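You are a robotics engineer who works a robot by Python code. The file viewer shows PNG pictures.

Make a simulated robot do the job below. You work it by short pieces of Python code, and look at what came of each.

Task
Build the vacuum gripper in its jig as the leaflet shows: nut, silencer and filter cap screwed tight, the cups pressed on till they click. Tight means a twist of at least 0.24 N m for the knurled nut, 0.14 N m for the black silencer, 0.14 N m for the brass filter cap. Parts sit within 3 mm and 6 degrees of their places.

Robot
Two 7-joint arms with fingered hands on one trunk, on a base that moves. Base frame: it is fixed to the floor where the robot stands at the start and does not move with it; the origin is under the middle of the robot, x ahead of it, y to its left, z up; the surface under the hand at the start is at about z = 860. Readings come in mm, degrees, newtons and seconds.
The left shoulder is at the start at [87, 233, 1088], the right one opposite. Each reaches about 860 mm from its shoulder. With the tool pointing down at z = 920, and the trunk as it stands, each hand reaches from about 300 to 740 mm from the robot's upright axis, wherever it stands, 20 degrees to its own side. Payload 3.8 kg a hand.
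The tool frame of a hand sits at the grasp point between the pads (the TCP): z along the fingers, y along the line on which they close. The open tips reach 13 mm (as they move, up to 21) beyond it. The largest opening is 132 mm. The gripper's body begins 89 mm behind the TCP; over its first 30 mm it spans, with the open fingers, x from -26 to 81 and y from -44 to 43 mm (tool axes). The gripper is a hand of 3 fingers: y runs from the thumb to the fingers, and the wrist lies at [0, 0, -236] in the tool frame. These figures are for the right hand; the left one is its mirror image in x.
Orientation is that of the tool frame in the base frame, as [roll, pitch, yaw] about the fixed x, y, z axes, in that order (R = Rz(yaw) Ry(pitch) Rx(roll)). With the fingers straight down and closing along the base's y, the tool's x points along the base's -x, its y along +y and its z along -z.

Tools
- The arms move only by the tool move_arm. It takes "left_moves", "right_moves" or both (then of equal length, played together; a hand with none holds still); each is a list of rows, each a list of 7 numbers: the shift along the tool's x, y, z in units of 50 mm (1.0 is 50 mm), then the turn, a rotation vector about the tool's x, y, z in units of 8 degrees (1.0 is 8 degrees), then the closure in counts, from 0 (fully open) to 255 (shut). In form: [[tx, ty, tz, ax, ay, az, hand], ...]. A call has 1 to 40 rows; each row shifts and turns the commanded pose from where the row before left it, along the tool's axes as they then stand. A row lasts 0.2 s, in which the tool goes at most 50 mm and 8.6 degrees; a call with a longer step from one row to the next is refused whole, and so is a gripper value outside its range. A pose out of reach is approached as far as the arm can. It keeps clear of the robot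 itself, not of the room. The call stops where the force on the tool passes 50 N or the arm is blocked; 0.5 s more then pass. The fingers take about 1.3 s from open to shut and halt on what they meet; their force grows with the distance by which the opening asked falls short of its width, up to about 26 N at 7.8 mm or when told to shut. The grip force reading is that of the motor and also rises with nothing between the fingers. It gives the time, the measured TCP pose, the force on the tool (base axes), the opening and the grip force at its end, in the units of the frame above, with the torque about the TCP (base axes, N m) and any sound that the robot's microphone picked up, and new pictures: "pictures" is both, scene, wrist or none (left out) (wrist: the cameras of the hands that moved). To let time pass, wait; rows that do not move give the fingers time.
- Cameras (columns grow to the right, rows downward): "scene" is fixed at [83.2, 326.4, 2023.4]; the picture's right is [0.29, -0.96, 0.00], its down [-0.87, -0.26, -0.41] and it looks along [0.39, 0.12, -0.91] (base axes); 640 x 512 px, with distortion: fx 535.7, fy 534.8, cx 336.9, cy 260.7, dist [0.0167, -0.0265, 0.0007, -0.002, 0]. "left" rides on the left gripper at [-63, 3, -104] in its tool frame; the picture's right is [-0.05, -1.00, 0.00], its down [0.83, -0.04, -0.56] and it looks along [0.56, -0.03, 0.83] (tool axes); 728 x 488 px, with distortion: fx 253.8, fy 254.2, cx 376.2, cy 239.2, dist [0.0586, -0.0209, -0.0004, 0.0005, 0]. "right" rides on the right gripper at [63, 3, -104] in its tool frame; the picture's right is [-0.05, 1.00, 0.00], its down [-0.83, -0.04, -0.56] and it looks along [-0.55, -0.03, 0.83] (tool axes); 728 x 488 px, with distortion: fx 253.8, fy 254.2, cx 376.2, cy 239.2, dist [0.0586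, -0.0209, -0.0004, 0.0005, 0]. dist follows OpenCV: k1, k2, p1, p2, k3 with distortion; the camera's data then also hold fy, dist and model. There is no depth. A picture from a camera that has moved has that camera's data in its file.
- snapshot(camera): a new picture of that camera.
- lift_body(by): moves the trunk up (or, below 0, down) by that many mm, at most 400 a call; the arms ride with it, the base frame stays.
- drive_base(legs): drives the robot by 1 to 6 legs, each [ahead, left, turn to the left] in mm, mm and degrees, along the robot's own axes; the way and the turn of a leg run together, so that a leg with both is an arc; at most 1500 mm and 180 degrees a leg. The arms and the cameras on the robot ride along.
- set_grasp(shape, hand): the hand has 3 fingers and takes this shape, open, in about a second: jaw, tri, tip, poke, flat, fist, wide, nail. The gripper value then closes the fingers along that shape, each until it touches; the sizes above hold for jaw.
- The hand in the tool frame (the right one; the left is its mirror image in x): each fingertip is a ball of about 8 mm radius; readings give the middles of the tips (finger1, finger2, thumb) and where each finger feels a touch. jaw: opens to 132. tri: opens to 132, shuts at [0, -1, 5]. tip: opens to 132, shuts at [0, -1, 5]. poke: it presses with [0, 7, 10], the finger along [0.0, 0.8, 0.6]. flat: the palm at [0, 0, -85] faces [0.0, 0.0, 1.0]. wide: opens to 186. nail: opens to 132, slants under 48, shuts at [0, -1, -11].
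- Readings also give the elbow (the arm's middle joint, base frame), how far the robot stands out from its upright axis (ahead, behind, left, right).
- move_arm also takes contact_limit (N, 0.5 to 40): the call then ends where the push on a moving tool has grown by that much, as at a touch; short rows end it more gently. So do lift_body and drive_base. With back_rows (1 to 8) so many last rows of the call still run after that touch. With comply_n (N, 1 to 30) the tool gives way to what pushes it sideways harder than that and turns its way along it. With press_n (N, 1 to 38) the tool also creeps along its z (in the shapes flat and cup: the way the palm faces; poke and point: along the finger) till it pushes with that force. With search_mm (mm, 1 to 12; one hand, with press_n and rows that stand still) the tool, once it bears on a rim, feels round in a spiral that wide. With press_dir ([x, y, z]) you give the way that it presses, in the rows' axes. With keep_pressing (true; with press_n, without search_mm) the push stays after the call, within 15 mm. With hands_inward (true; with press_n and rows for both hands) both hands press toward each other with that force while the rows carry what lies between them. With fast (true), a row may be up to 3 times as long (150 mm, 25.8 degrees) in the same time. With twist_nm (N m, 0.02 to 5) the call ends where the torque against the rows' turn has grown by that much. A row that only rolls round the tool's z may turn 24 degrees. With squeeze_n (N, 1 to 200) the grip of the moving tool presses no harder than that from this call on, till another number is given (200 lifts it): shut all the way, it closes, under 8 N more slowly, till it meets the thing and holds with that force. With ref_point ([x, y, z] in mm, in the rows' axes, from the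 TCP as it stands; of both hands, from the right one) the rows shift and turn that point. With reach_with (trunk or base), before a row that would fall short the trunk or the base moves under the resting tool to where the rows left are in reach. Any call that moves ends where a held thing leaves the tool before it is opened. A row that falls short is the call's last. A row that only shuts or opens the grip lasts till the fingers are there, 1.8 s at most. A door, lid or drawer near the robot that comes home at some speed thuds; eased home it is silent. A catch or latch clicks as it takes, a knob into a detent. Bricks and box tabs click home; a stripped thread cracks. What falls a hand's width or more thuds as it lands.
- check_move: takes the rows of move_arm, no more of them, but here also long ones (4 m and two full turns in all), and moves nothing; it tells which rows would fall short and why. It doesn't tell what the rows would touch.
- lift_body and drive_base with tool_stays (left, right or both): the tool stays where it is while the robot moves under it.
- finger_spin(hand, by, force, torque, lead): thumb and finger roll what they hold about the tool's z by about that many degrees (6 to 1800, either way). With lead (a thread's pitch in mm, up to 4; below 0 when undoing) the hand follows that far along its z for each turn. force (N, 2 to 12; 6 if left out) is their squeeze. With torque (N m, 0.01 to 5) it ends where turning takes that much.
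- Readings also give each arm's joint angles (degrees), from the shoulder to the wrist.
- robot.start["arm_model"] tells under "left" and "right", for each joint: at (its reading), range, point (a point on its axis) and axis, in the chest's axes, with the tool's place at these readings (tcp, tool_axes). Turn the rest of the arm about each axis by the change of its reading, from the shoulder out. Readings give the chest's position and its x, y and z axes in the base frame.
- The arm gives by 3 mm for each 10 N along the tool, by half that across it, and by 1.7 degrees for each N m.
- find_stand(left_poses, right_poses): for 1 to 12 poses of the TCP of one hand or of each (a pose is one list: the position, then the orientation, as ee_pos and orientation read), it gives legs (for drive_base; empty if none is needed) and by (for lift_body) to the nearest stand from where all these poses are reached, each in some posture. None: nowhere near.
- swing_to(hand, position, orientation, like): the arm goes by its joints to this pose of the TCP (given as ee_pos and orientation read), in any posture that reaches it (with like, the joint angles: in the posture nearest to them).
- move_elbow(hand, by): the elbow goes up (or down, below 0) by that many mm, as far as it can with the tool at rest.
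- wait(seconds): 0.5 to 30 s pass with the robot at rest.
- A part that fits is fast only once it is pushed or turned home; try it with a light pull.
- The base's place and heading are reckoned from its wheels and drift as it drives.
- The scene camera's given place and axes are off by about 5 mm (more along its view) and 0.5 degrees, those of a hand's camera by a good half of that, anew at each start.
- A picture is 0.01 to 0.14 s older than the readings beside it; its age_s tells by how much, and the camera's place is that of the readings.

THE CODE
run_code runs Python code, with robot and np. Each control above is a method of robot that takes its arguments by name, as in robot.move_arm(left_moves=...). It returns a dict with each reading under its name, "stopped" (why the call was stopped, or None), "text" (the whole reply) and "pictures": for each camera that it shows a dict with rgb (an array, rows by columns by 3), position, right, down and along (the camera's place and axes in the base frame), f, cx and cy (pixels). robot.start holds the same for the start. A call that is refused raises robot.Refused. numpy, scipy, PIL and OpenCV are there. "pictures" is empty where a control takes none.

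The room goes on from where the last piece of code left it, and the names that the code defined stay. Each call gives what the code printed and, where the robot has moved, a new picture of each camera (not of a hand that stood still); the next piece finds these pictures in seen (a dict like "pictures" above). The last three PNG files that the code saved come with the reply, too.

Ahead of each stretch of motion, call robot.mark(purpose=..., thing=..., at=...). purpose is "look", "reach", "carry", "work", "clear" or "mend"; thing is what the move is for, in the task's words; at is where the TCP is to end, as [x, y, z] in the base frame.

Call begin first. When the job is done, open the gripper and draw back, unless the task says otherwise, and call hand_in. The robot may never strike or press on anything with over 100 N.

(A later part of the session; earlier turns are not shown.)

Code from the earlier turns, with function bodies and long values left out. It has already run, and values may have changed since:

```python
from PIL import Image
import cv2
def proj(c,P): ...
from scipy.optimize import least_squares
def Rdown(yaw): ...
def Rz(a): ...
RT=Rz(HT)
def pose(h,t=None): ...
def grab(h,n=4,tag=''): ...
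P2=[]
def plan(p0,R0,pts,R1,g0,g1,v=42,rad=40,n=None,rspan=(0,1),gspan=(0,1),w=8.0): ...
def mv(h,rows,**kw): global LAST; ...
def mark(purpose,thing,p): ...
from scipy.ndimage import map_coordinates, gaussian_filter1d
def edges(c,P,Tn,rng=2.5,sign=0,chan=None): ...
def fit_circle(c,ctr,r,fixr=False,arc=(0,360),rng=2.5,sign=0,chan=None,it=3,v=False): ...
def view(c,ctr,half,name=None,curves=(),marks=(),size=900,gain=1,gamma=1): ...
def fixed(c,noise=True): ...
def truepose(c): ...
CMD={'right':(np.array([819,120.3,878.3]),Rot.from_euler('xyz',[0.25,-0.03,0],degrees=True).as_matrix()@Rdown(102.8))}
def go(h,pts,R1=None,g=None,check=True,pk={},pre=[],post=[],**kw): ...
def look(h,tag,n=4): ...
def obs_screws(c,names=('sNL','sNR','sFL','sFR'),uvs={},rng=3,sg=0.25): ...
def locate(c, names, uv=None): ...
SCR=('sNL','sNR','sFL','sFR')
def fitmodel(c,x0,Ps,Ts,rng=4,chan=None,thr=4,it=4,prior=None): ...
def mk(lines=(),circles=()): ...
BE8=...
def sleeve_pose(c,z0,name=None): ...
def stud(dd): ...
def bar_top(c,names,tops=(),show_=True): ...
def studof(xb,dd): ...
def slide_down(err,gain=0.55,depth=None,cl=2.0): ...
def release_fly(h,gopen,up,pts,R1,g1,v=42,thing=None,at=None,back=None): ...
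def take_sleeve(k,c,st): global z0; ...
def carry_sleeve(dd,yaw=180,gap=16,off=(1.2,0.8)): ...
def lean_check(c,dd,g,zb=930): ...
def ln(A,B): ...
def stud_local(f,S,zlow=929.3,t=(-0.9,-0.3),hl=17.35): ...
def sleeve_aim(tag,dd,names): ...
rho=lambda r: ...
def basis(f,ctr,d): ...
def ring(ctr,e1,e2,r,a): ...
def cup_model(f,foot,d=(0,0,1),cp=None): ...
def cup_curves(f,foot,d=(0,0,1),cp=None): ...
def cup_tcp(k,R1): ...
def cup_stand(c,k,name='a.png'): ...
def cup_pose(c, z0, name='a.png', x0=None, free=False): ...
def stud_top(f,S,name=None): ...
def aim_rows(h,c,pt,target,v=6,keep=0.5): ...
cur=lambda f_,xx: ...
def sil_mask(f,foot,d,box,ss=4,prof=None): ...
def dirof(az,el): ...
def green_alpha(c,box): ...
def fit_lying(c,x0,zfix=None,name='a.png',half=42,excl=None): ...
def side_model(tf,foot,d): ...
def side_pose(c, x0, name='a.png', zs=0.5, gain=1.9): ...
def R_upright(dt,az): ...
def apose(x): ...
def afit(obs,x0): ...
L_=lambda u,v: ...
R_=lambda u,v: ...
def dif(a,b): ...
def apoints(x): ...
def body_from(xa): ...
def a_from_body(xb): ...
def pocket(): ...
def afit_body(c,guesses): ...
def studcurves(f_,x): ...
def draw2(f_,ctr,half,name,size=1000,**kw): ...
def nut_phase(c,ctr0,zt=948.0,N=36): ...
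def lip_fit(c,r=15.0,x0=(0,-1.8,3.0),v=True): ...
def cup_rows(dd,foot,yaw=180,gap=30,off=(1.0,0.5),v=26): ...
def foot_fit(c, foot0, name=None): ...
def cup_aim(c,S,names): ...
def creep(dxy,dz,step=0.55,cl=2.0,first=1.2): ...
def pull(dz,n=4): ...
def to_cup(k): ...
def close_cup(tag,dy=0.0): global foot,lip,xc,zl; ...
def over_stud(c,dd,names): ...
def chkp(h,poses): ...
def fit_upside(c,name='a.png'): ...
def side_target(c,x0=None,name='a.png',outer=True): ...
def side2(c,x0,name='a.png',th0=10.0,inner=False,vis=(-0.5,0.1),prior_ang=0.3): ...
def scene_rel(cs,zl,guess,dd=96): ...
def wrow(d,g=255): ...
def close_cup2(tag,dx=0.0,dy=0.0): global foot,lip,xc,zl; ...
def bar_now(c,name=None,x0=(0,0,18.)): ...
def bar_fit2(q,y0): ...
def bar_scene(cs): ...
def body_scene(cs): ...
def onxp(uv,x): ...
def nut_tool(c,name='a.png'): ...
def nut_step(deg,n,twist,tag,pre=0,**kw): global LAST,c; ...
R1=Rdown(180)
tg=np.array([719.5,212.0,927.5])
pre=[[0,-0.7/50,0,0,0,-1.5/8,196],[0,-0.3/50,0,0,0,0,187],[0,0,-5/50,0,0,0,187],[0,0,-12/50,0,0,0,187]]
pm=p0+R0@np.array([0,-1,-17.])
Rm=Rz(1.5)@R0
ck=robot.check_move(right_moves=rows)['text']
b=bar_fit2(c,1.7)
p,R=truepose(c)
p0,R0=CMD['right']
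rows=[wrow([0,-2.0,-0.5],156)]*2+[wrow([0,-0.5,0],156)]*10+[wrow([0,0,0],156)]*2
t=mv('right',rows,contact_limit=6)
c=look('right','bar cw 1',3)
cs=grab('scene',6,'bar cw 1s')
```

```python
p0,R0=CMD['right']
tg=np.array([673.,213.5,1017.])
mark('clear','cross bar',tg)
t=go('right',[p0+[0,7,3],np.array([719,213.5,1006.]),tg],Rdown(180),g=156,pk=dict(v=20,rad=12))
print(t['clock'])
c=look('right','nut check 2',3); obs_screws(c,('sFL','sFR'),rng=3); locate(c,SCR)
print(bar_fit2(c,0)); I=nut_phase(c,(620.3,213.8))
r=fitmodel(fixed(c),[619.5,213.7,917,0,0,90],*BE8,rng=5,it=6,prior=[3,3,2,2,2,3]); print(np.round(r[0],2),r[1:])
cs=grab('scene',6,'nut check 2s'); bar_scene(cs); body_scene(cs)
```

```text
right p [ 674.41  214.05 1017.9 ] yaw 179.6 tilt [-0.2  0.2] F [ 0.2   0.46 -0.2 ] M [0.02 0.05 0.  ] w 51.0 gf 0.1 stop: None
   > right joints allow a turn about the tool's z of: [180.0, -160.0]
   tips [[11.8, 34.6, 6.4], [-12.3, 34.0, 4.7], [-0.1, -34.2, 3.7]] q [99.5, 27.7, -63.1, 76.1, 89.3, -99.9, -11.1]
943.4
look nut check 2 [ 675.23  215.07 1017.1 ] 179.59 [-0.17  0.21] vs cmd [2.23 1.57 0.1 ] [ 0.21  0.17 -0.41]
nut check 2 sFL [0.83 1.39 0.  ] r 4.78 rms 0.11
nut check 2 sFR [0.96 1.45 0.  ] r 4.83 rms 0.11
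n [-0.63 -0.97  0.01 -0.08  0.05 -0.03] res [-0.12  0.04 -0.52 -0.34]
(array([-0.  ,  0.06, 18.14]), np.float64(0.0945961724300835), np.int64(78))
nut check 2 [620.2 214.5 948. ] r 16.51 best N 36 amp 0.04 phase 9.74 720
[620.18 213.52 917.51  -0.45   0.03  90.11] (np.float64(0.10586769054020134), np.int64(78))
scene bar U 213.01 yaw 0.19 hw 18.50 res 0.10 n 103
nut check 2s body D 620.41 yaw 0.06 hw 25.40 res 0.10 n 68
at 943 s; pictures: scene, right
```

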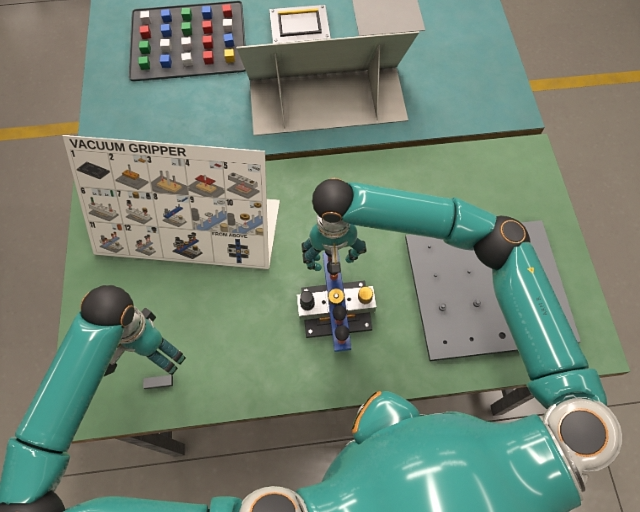

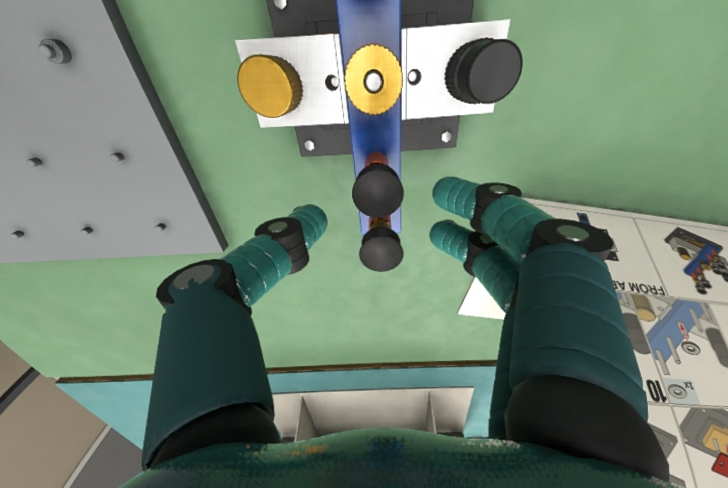

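```python
def flank(q,u,zr,yaw0):
    f=fixed(q); r=fitmodel(f,[619.6,213.5,917,0,0,90+yaw0],*BE8,rng=5,it=6,prior=[3,3,.3,.3,.3,3])[0]
    yaw=r[5]-90; ctr=r[:3]+Rz(yaw)@[0,u,0]
    ztop,rt=(960,14.1) if u>0 else (944,15.6)
    o=fit_circle(f,[ctr[0],ctr[1],ztop],rt,rng=4,it=5); ctr[:2]=o[0][:2]
    a0=-90 if u>0 else 90; a=np.radians(a0+np.arange(-55,55,0.5)); zs=np.linspace(zr[1],zr[0],50)
    P=np.array([ctr[0],ctr[1],0])+np.stack([16*np.cos(a+np.radians(yaw))[None]+0*zs[:,None],16*np.sin(a+np.radians(yaw))[None]+0*zs[:,None],zs[:,None]+0*a[None]],-1)
    uv=proj(f,P.reshape(-1,3)).reshape(50,-1,2).astype(np.float32)
    I=cv2.remap(q['rgb'].astype(np.float32).mean(-1),uv[...,0],uv[...,1],cv2.INTER_CUBIC)
    v=np.log(np.clip(I,3,None)).mean(0); v=v-gaussian_filter1d(v,14); w=np.hanning(len(a))
    amp={n:np.sum(v*w*np.exp(1j*n*a))/w.sum() for n in range(22,48)}; nb=max(amp,key=lambda k:abs(amp[k]))
    ph=[(n,round(abs(amp[n]),3),round((np.degrees(np.angle(amp[n]))/n)%(360/n),1)) for n in (nb,36)]
    print(q['tag'].ljust(16),'u',u,'yaw %.1f'%yaw,'ctr',np.round(Rz(-yaw)[:2,:2]@(ctr[:2]-r[:2]),1),'r %.1f'%o[1],ph)
    J=I/gaussian_filter1d(I,14,axis=1); return np.clip(128+(J-1)*500,0,255).astype(np.uint8)
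qs=[(P2[192],0),(P2[214],0),(P2[293],-1.8),(P2[299],-1.2),([q for q in P2 if q['tag']=='nut check'][0],3.2),(c,0)]
A=[flank(q,64,(925,938),y) for q,y in qs]; B=[flank(q,-64,(926,940),y) for q,y in qs]
Image.fromarray(np.hstack([np.vstack(A),np.vstack(B)])).resize((1320,900),Image.BICUBIC).save('a.png')
ims=[]
for q,y in (qs[1],qs[-1]):
    f=fixed(q); ims.append(np.hstack([view(f,[620,213.5+u,940],(45,42),None,size=630,gain=g_,gamma=0.8) for u,g_ in ((-64,1.0),(64,2.2))]))
Image.fromarray(np.vstack(ims)).save('b.png')
```

```text
sl2 over stud    u 64 yaw -0.0 ctr [ 0.  64.6] r 14.0 [(33, np.float64(0.042), np.float64(6.8)), (36, np.float64(0.025), np.float64(0.2))]
cup0 over        u 64 yaw -0.0 ctr [ 0.  64.7] r 14.0 [(32, np.float64(0.035), np.float64(9.3)), (36, np.float64(0.017), np.float64(0.1))]
cup3 over        u 64 yaw -1.8 ctr [ 0.3 65.4] r 13.3 [(33, np.float64(0.031), np.float64(6.4)), (36, np.float64(0.022), np.float64(9.6))]
nudge2           u 64 yaw -1.2 ctr [ 0.1 64.9] r 14.1 [(32, np.float64(0.05), np.float64(9.4)), (36, np.float64(0.023), np.float64(0.6))]
nut check        u 64 yaw 3.2 ctr [ 0.1 64.6] r 14.0 [(32, np.float64(0.042), np.float64(9.5)), (36, np.float64(0.026), np.float64(0.3))]
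nut check 2      u 64 yaw 0.1 ctr [ 0.  64.7] r 14.1 [(32, np.float64(0.036), np.float64(9.3)), (36, np.float64(0.021), np.float64(0.5))]
sl2 over stud    u -64 yaw -0.0 ctr [  0.1 -64.2] r 15.5 [(36, np.float64(0.024), np.float64(5.2)), (36, np.float64(0.024), np.float64(5.2))]
cup0 over        u -64 yaw -0.0 ctr [  0.3 -63.9] r 15.1 [(36, np.float64(0.024), np.float64(6.4)), (36, np.float64(0.024), np.float64(6.4))]
cup3 over        u -64 yaw -1.8 ctr [  0.2 -63.8] r 15.2 [(35, np.float64(0.024), np.float64(4.2)), (36, np.float64(0.024), np.float64(6.3))]
nudge2           u -64 yaw -1.2 ctr [  0.1 -64.5] r 15.5 [(35, np.float64(0.029), np.float64(2.9)), (36, np.float64(0.028), np.float64(5.0))]
nut check        u -64 yaw 3.2 ctr [  0.2 -64.5] r 15.6 [(35, np.float64(0.029), np.float64(3.0)), (36, np.float64(0.028), np.float64(5.3))]
nut check 2      u -64 yaw 0.1 ctr [  0.1 -64.5] r 15.6 [(35, np.float64(0.025), np.float64(3.0)), (36, np.float64(0.024), np.float64(5.2))]
at 943 s; pictures: a.png, b.png
```

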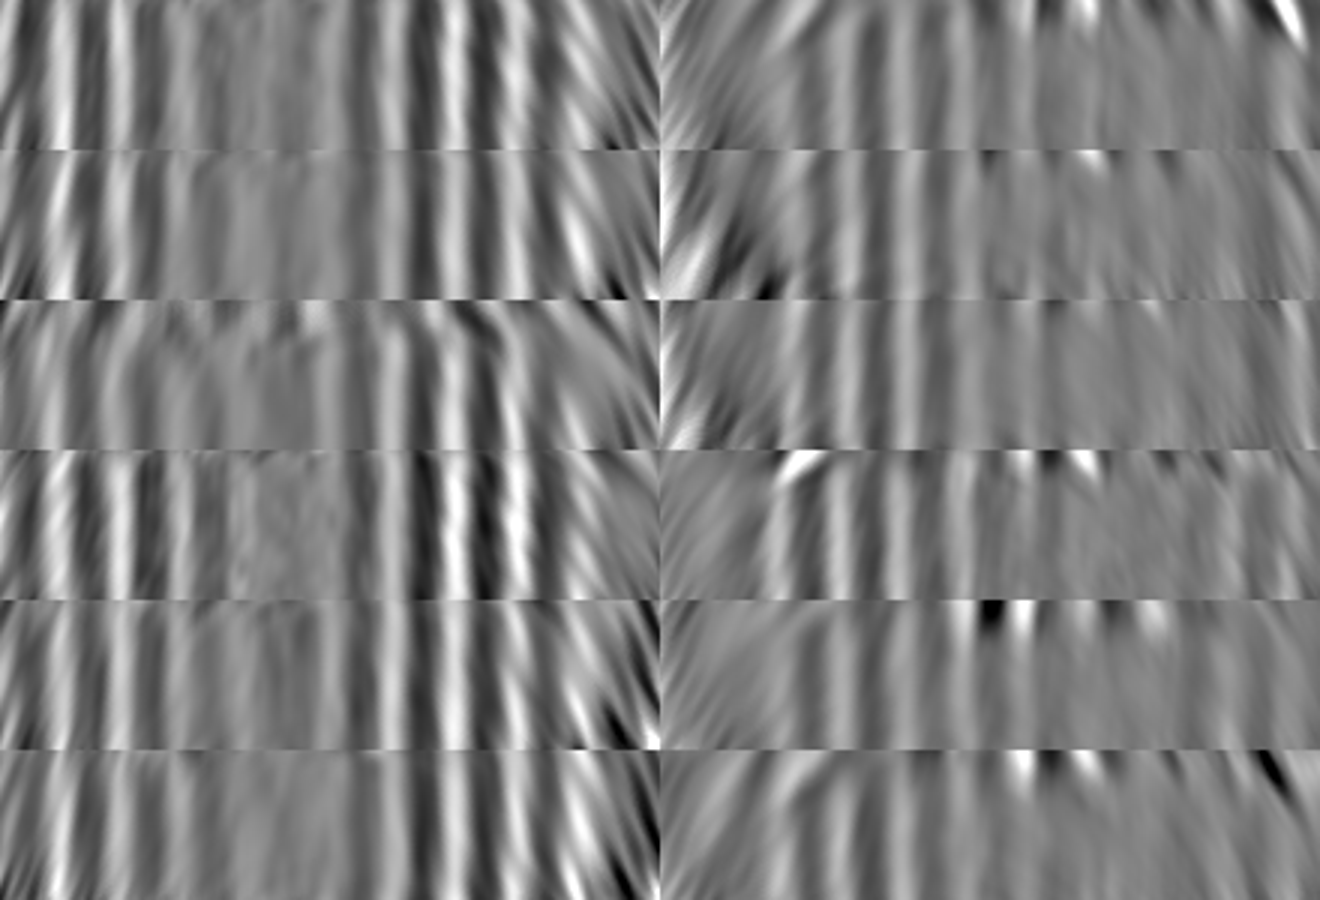

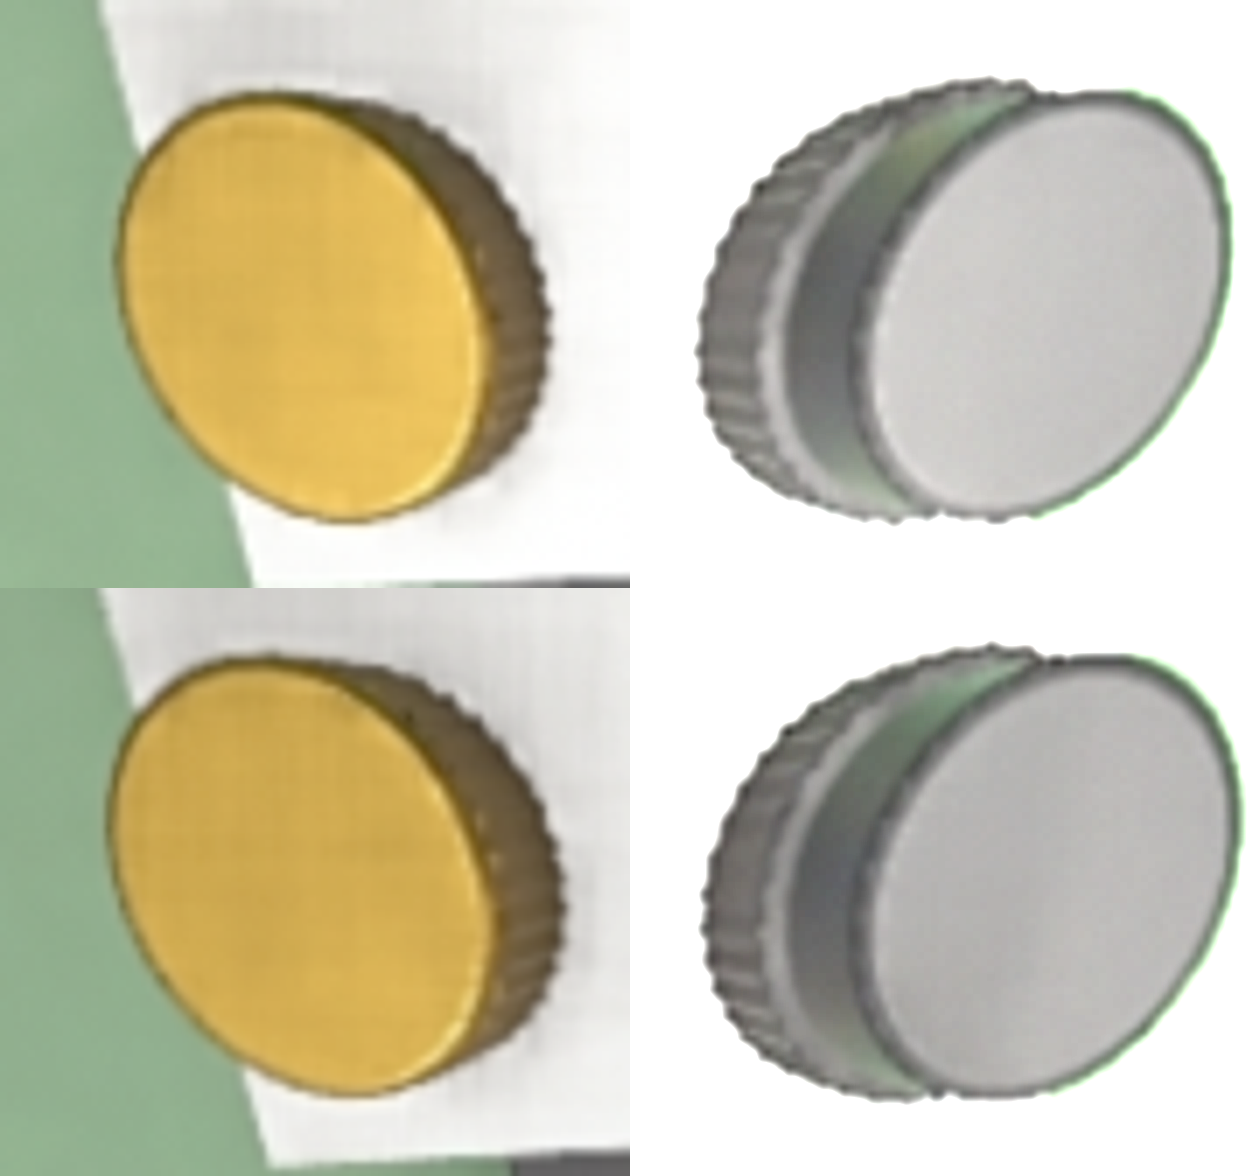

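```python
tg=np.array([610.,50.,1040.])
mark('clear','vacuum gripper',tg)
t=go('right',[np.array([660,170,1050.]),tg],Rdown(265),g=40,pk=dict(v=30,rad=40,rspan=(0.1,1.0),gspan=(0.3,1.0)))
c=look('right','final',4); f=fixed(c)
view(f,[620,213.9,935],(150,95),'a.png',size=1500,gain=1.15,gamma=0.85)
cs=grab('scene',8,'final s'); bar_scene(cs); body_scene(cs)
view(fixed(cs),[620,213.9,935],(70,70),'b.png',size=980)
```

```text
right p [ 608.18   51.3  1040.5 ] yaw 264.5 tilt [-0.16  0.42] F [0.17 0.14 0.  ] M [0.01 0.02 0.03] w 110.5 gf 0.1 stop: None
   > right joints allow a turn about the tool's z of: [260.0, -80.0]
   tips [[11.9, 62.4, 5.7], [-12.5, 63.3, 5.5], [0.3, -64.3, 3.0]] q [90.1, 57.0, -55.2, 113.9, 98.8, -102.1, -87.3]
look final [ 607.93   51.46 1040.07] 264.47 [-0.13  0.39] vs cmd [-2.07  1.46  0.07] [ 0.39  0.13 -0.53]
a.png origin (237, 202) scale 5
scene bar U 213.08 yaw 0.26 hw 18.67 res 0.10 n 103
final s body D 620.36 yaw 0.03 hw 25.47 res 0.10 n 68
b.png origin (266, 228) scale 7
at 947 s; pictures: scene, right, a.png, b.png
```

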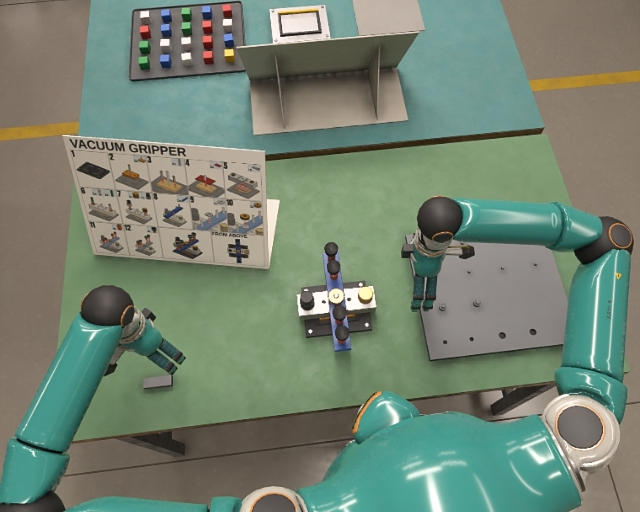

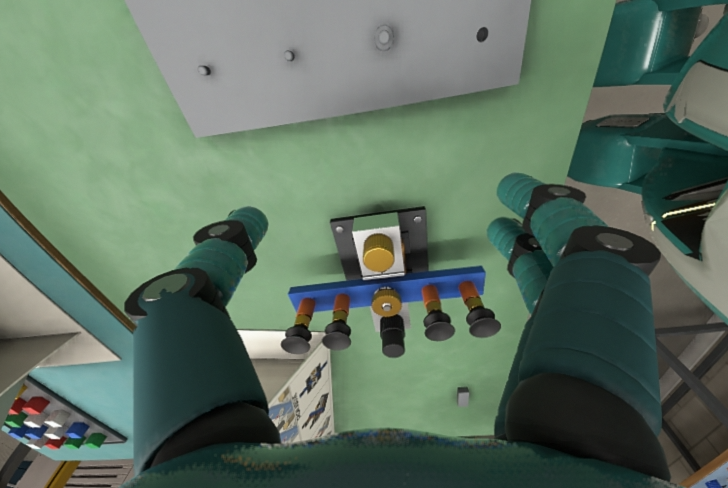

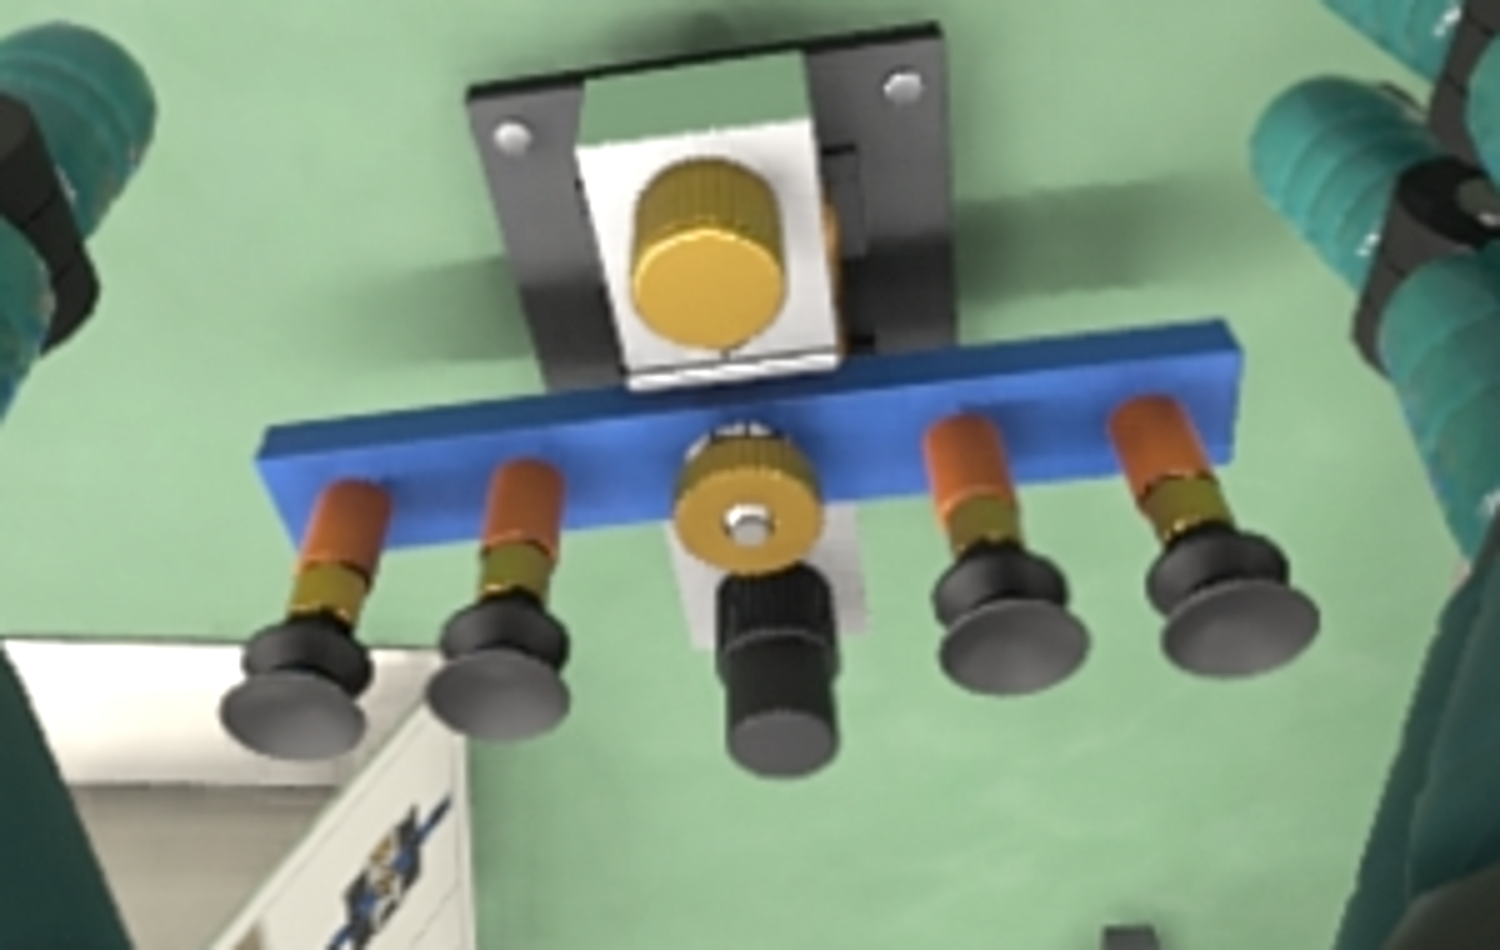

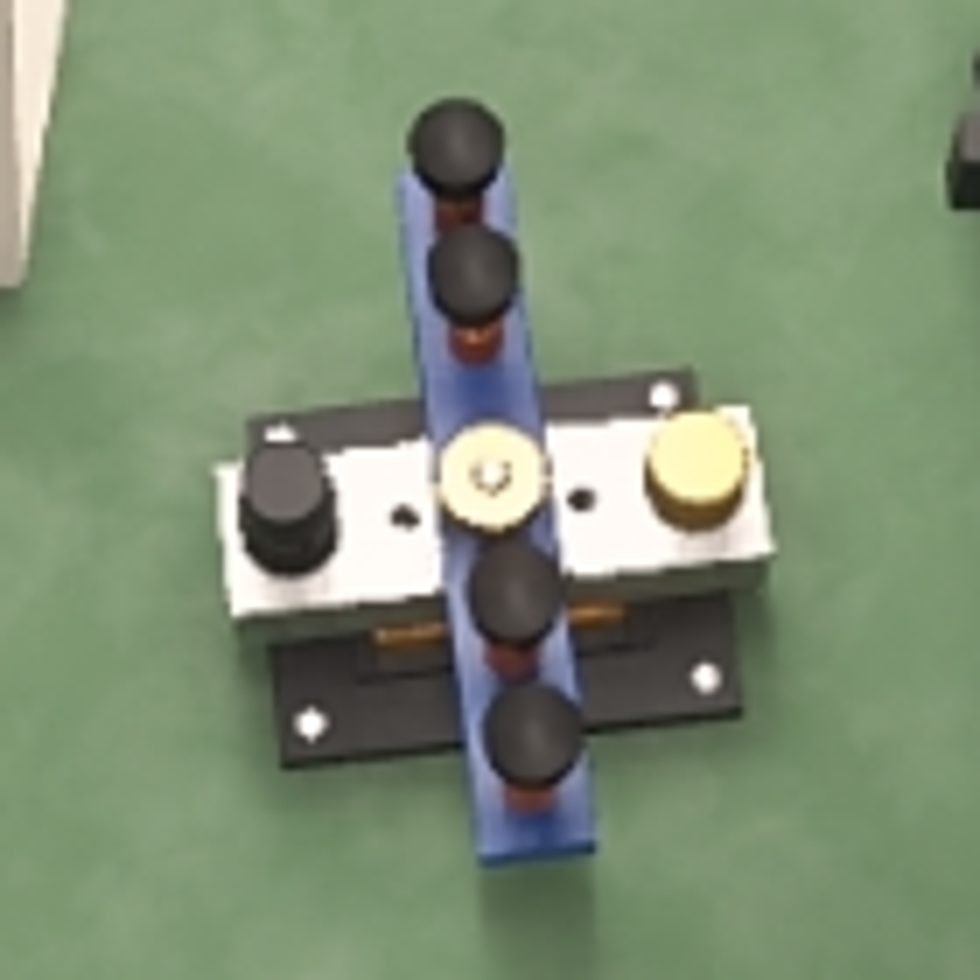

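```python
obs_screws(c,('sFR','sNR') if 'sNR' in SCR else ('sFR',),rng=4); locate(c,SCR); f=fixed(c); fs=fixed(cs)
for dd in (-96,-53,53,96):
    g=np.array([620.3+dd,213.5,986.])
    a=fit_circle(fs,g,14.9,rng=2,it=4)
    x=g.copy()
    for it in range(6):
        P,Tn=mk(circles=[(tuple(x),14.95,60)]); e,s_,n=edges(f,P,Tn,3 if it<2 else 1.3); ok=s_>0.25*np.percentile(s_,70)
        s=least_squares(lambda y:np.r_[rho(((proj(f,mk(circles=[(tuple(y),14.95,60)])[0])-e)*n).sum(1)[ok]),(y[1]-213.6)*10],x); x=s.x
    print(dd,'scene',np.round(a[0],1),'hand',np.round(x,1))
s0=robot.start['pictures']['scene']['rgb']
Image.fromarray(np.hstack([s0,cs['rgb']])).save('a.png')
```

```text
final sFR [1.09 0.13 0.  ] r 4.65 rms 0.20
final sNR [0.52 0.25 0.  ] r 4.71 rms 0.28
n [-0.44  0.06 -0.29 -0.01  0.04  0.03] res [ 0.92 -0.   -0.52 -0.14]
-96 scene [525.  212.8 986. ] hand [525.9 213.6 986.4]
-53 scene [568.4 211.8 986. ] hand [568.9 213.6 986.5]
53 scene [671.5 213.1 986. ] hand [672.8 213.6 986.8]
96 scene [716.3 213.2 986. ] hand [715.7 213.6 986.7]
at 947 s; pictures: a.png
```

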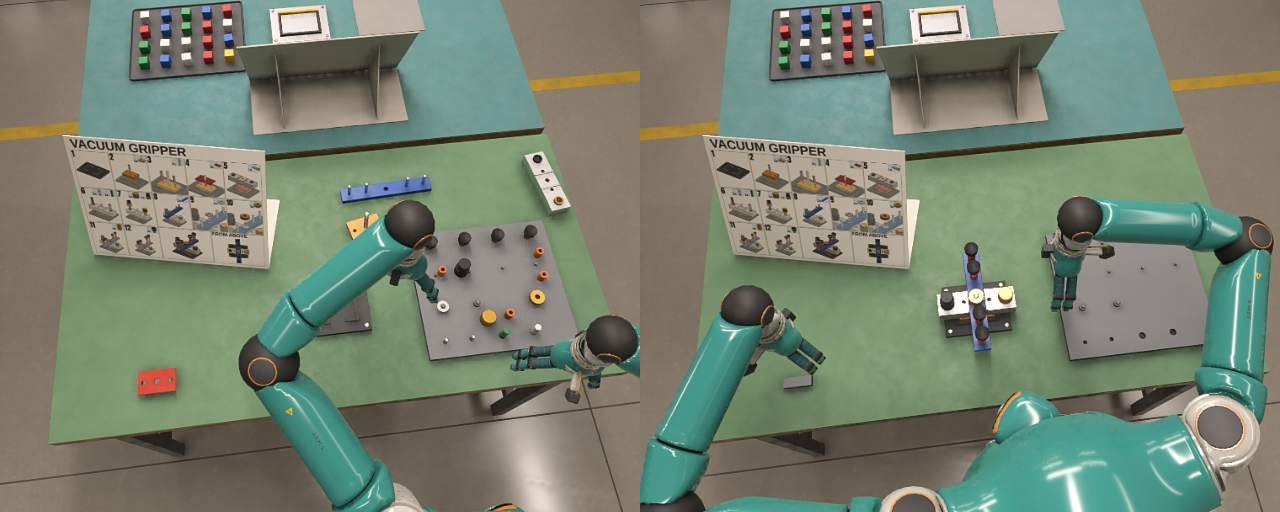

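Request:
hand_in()

```text
Handed in.
```

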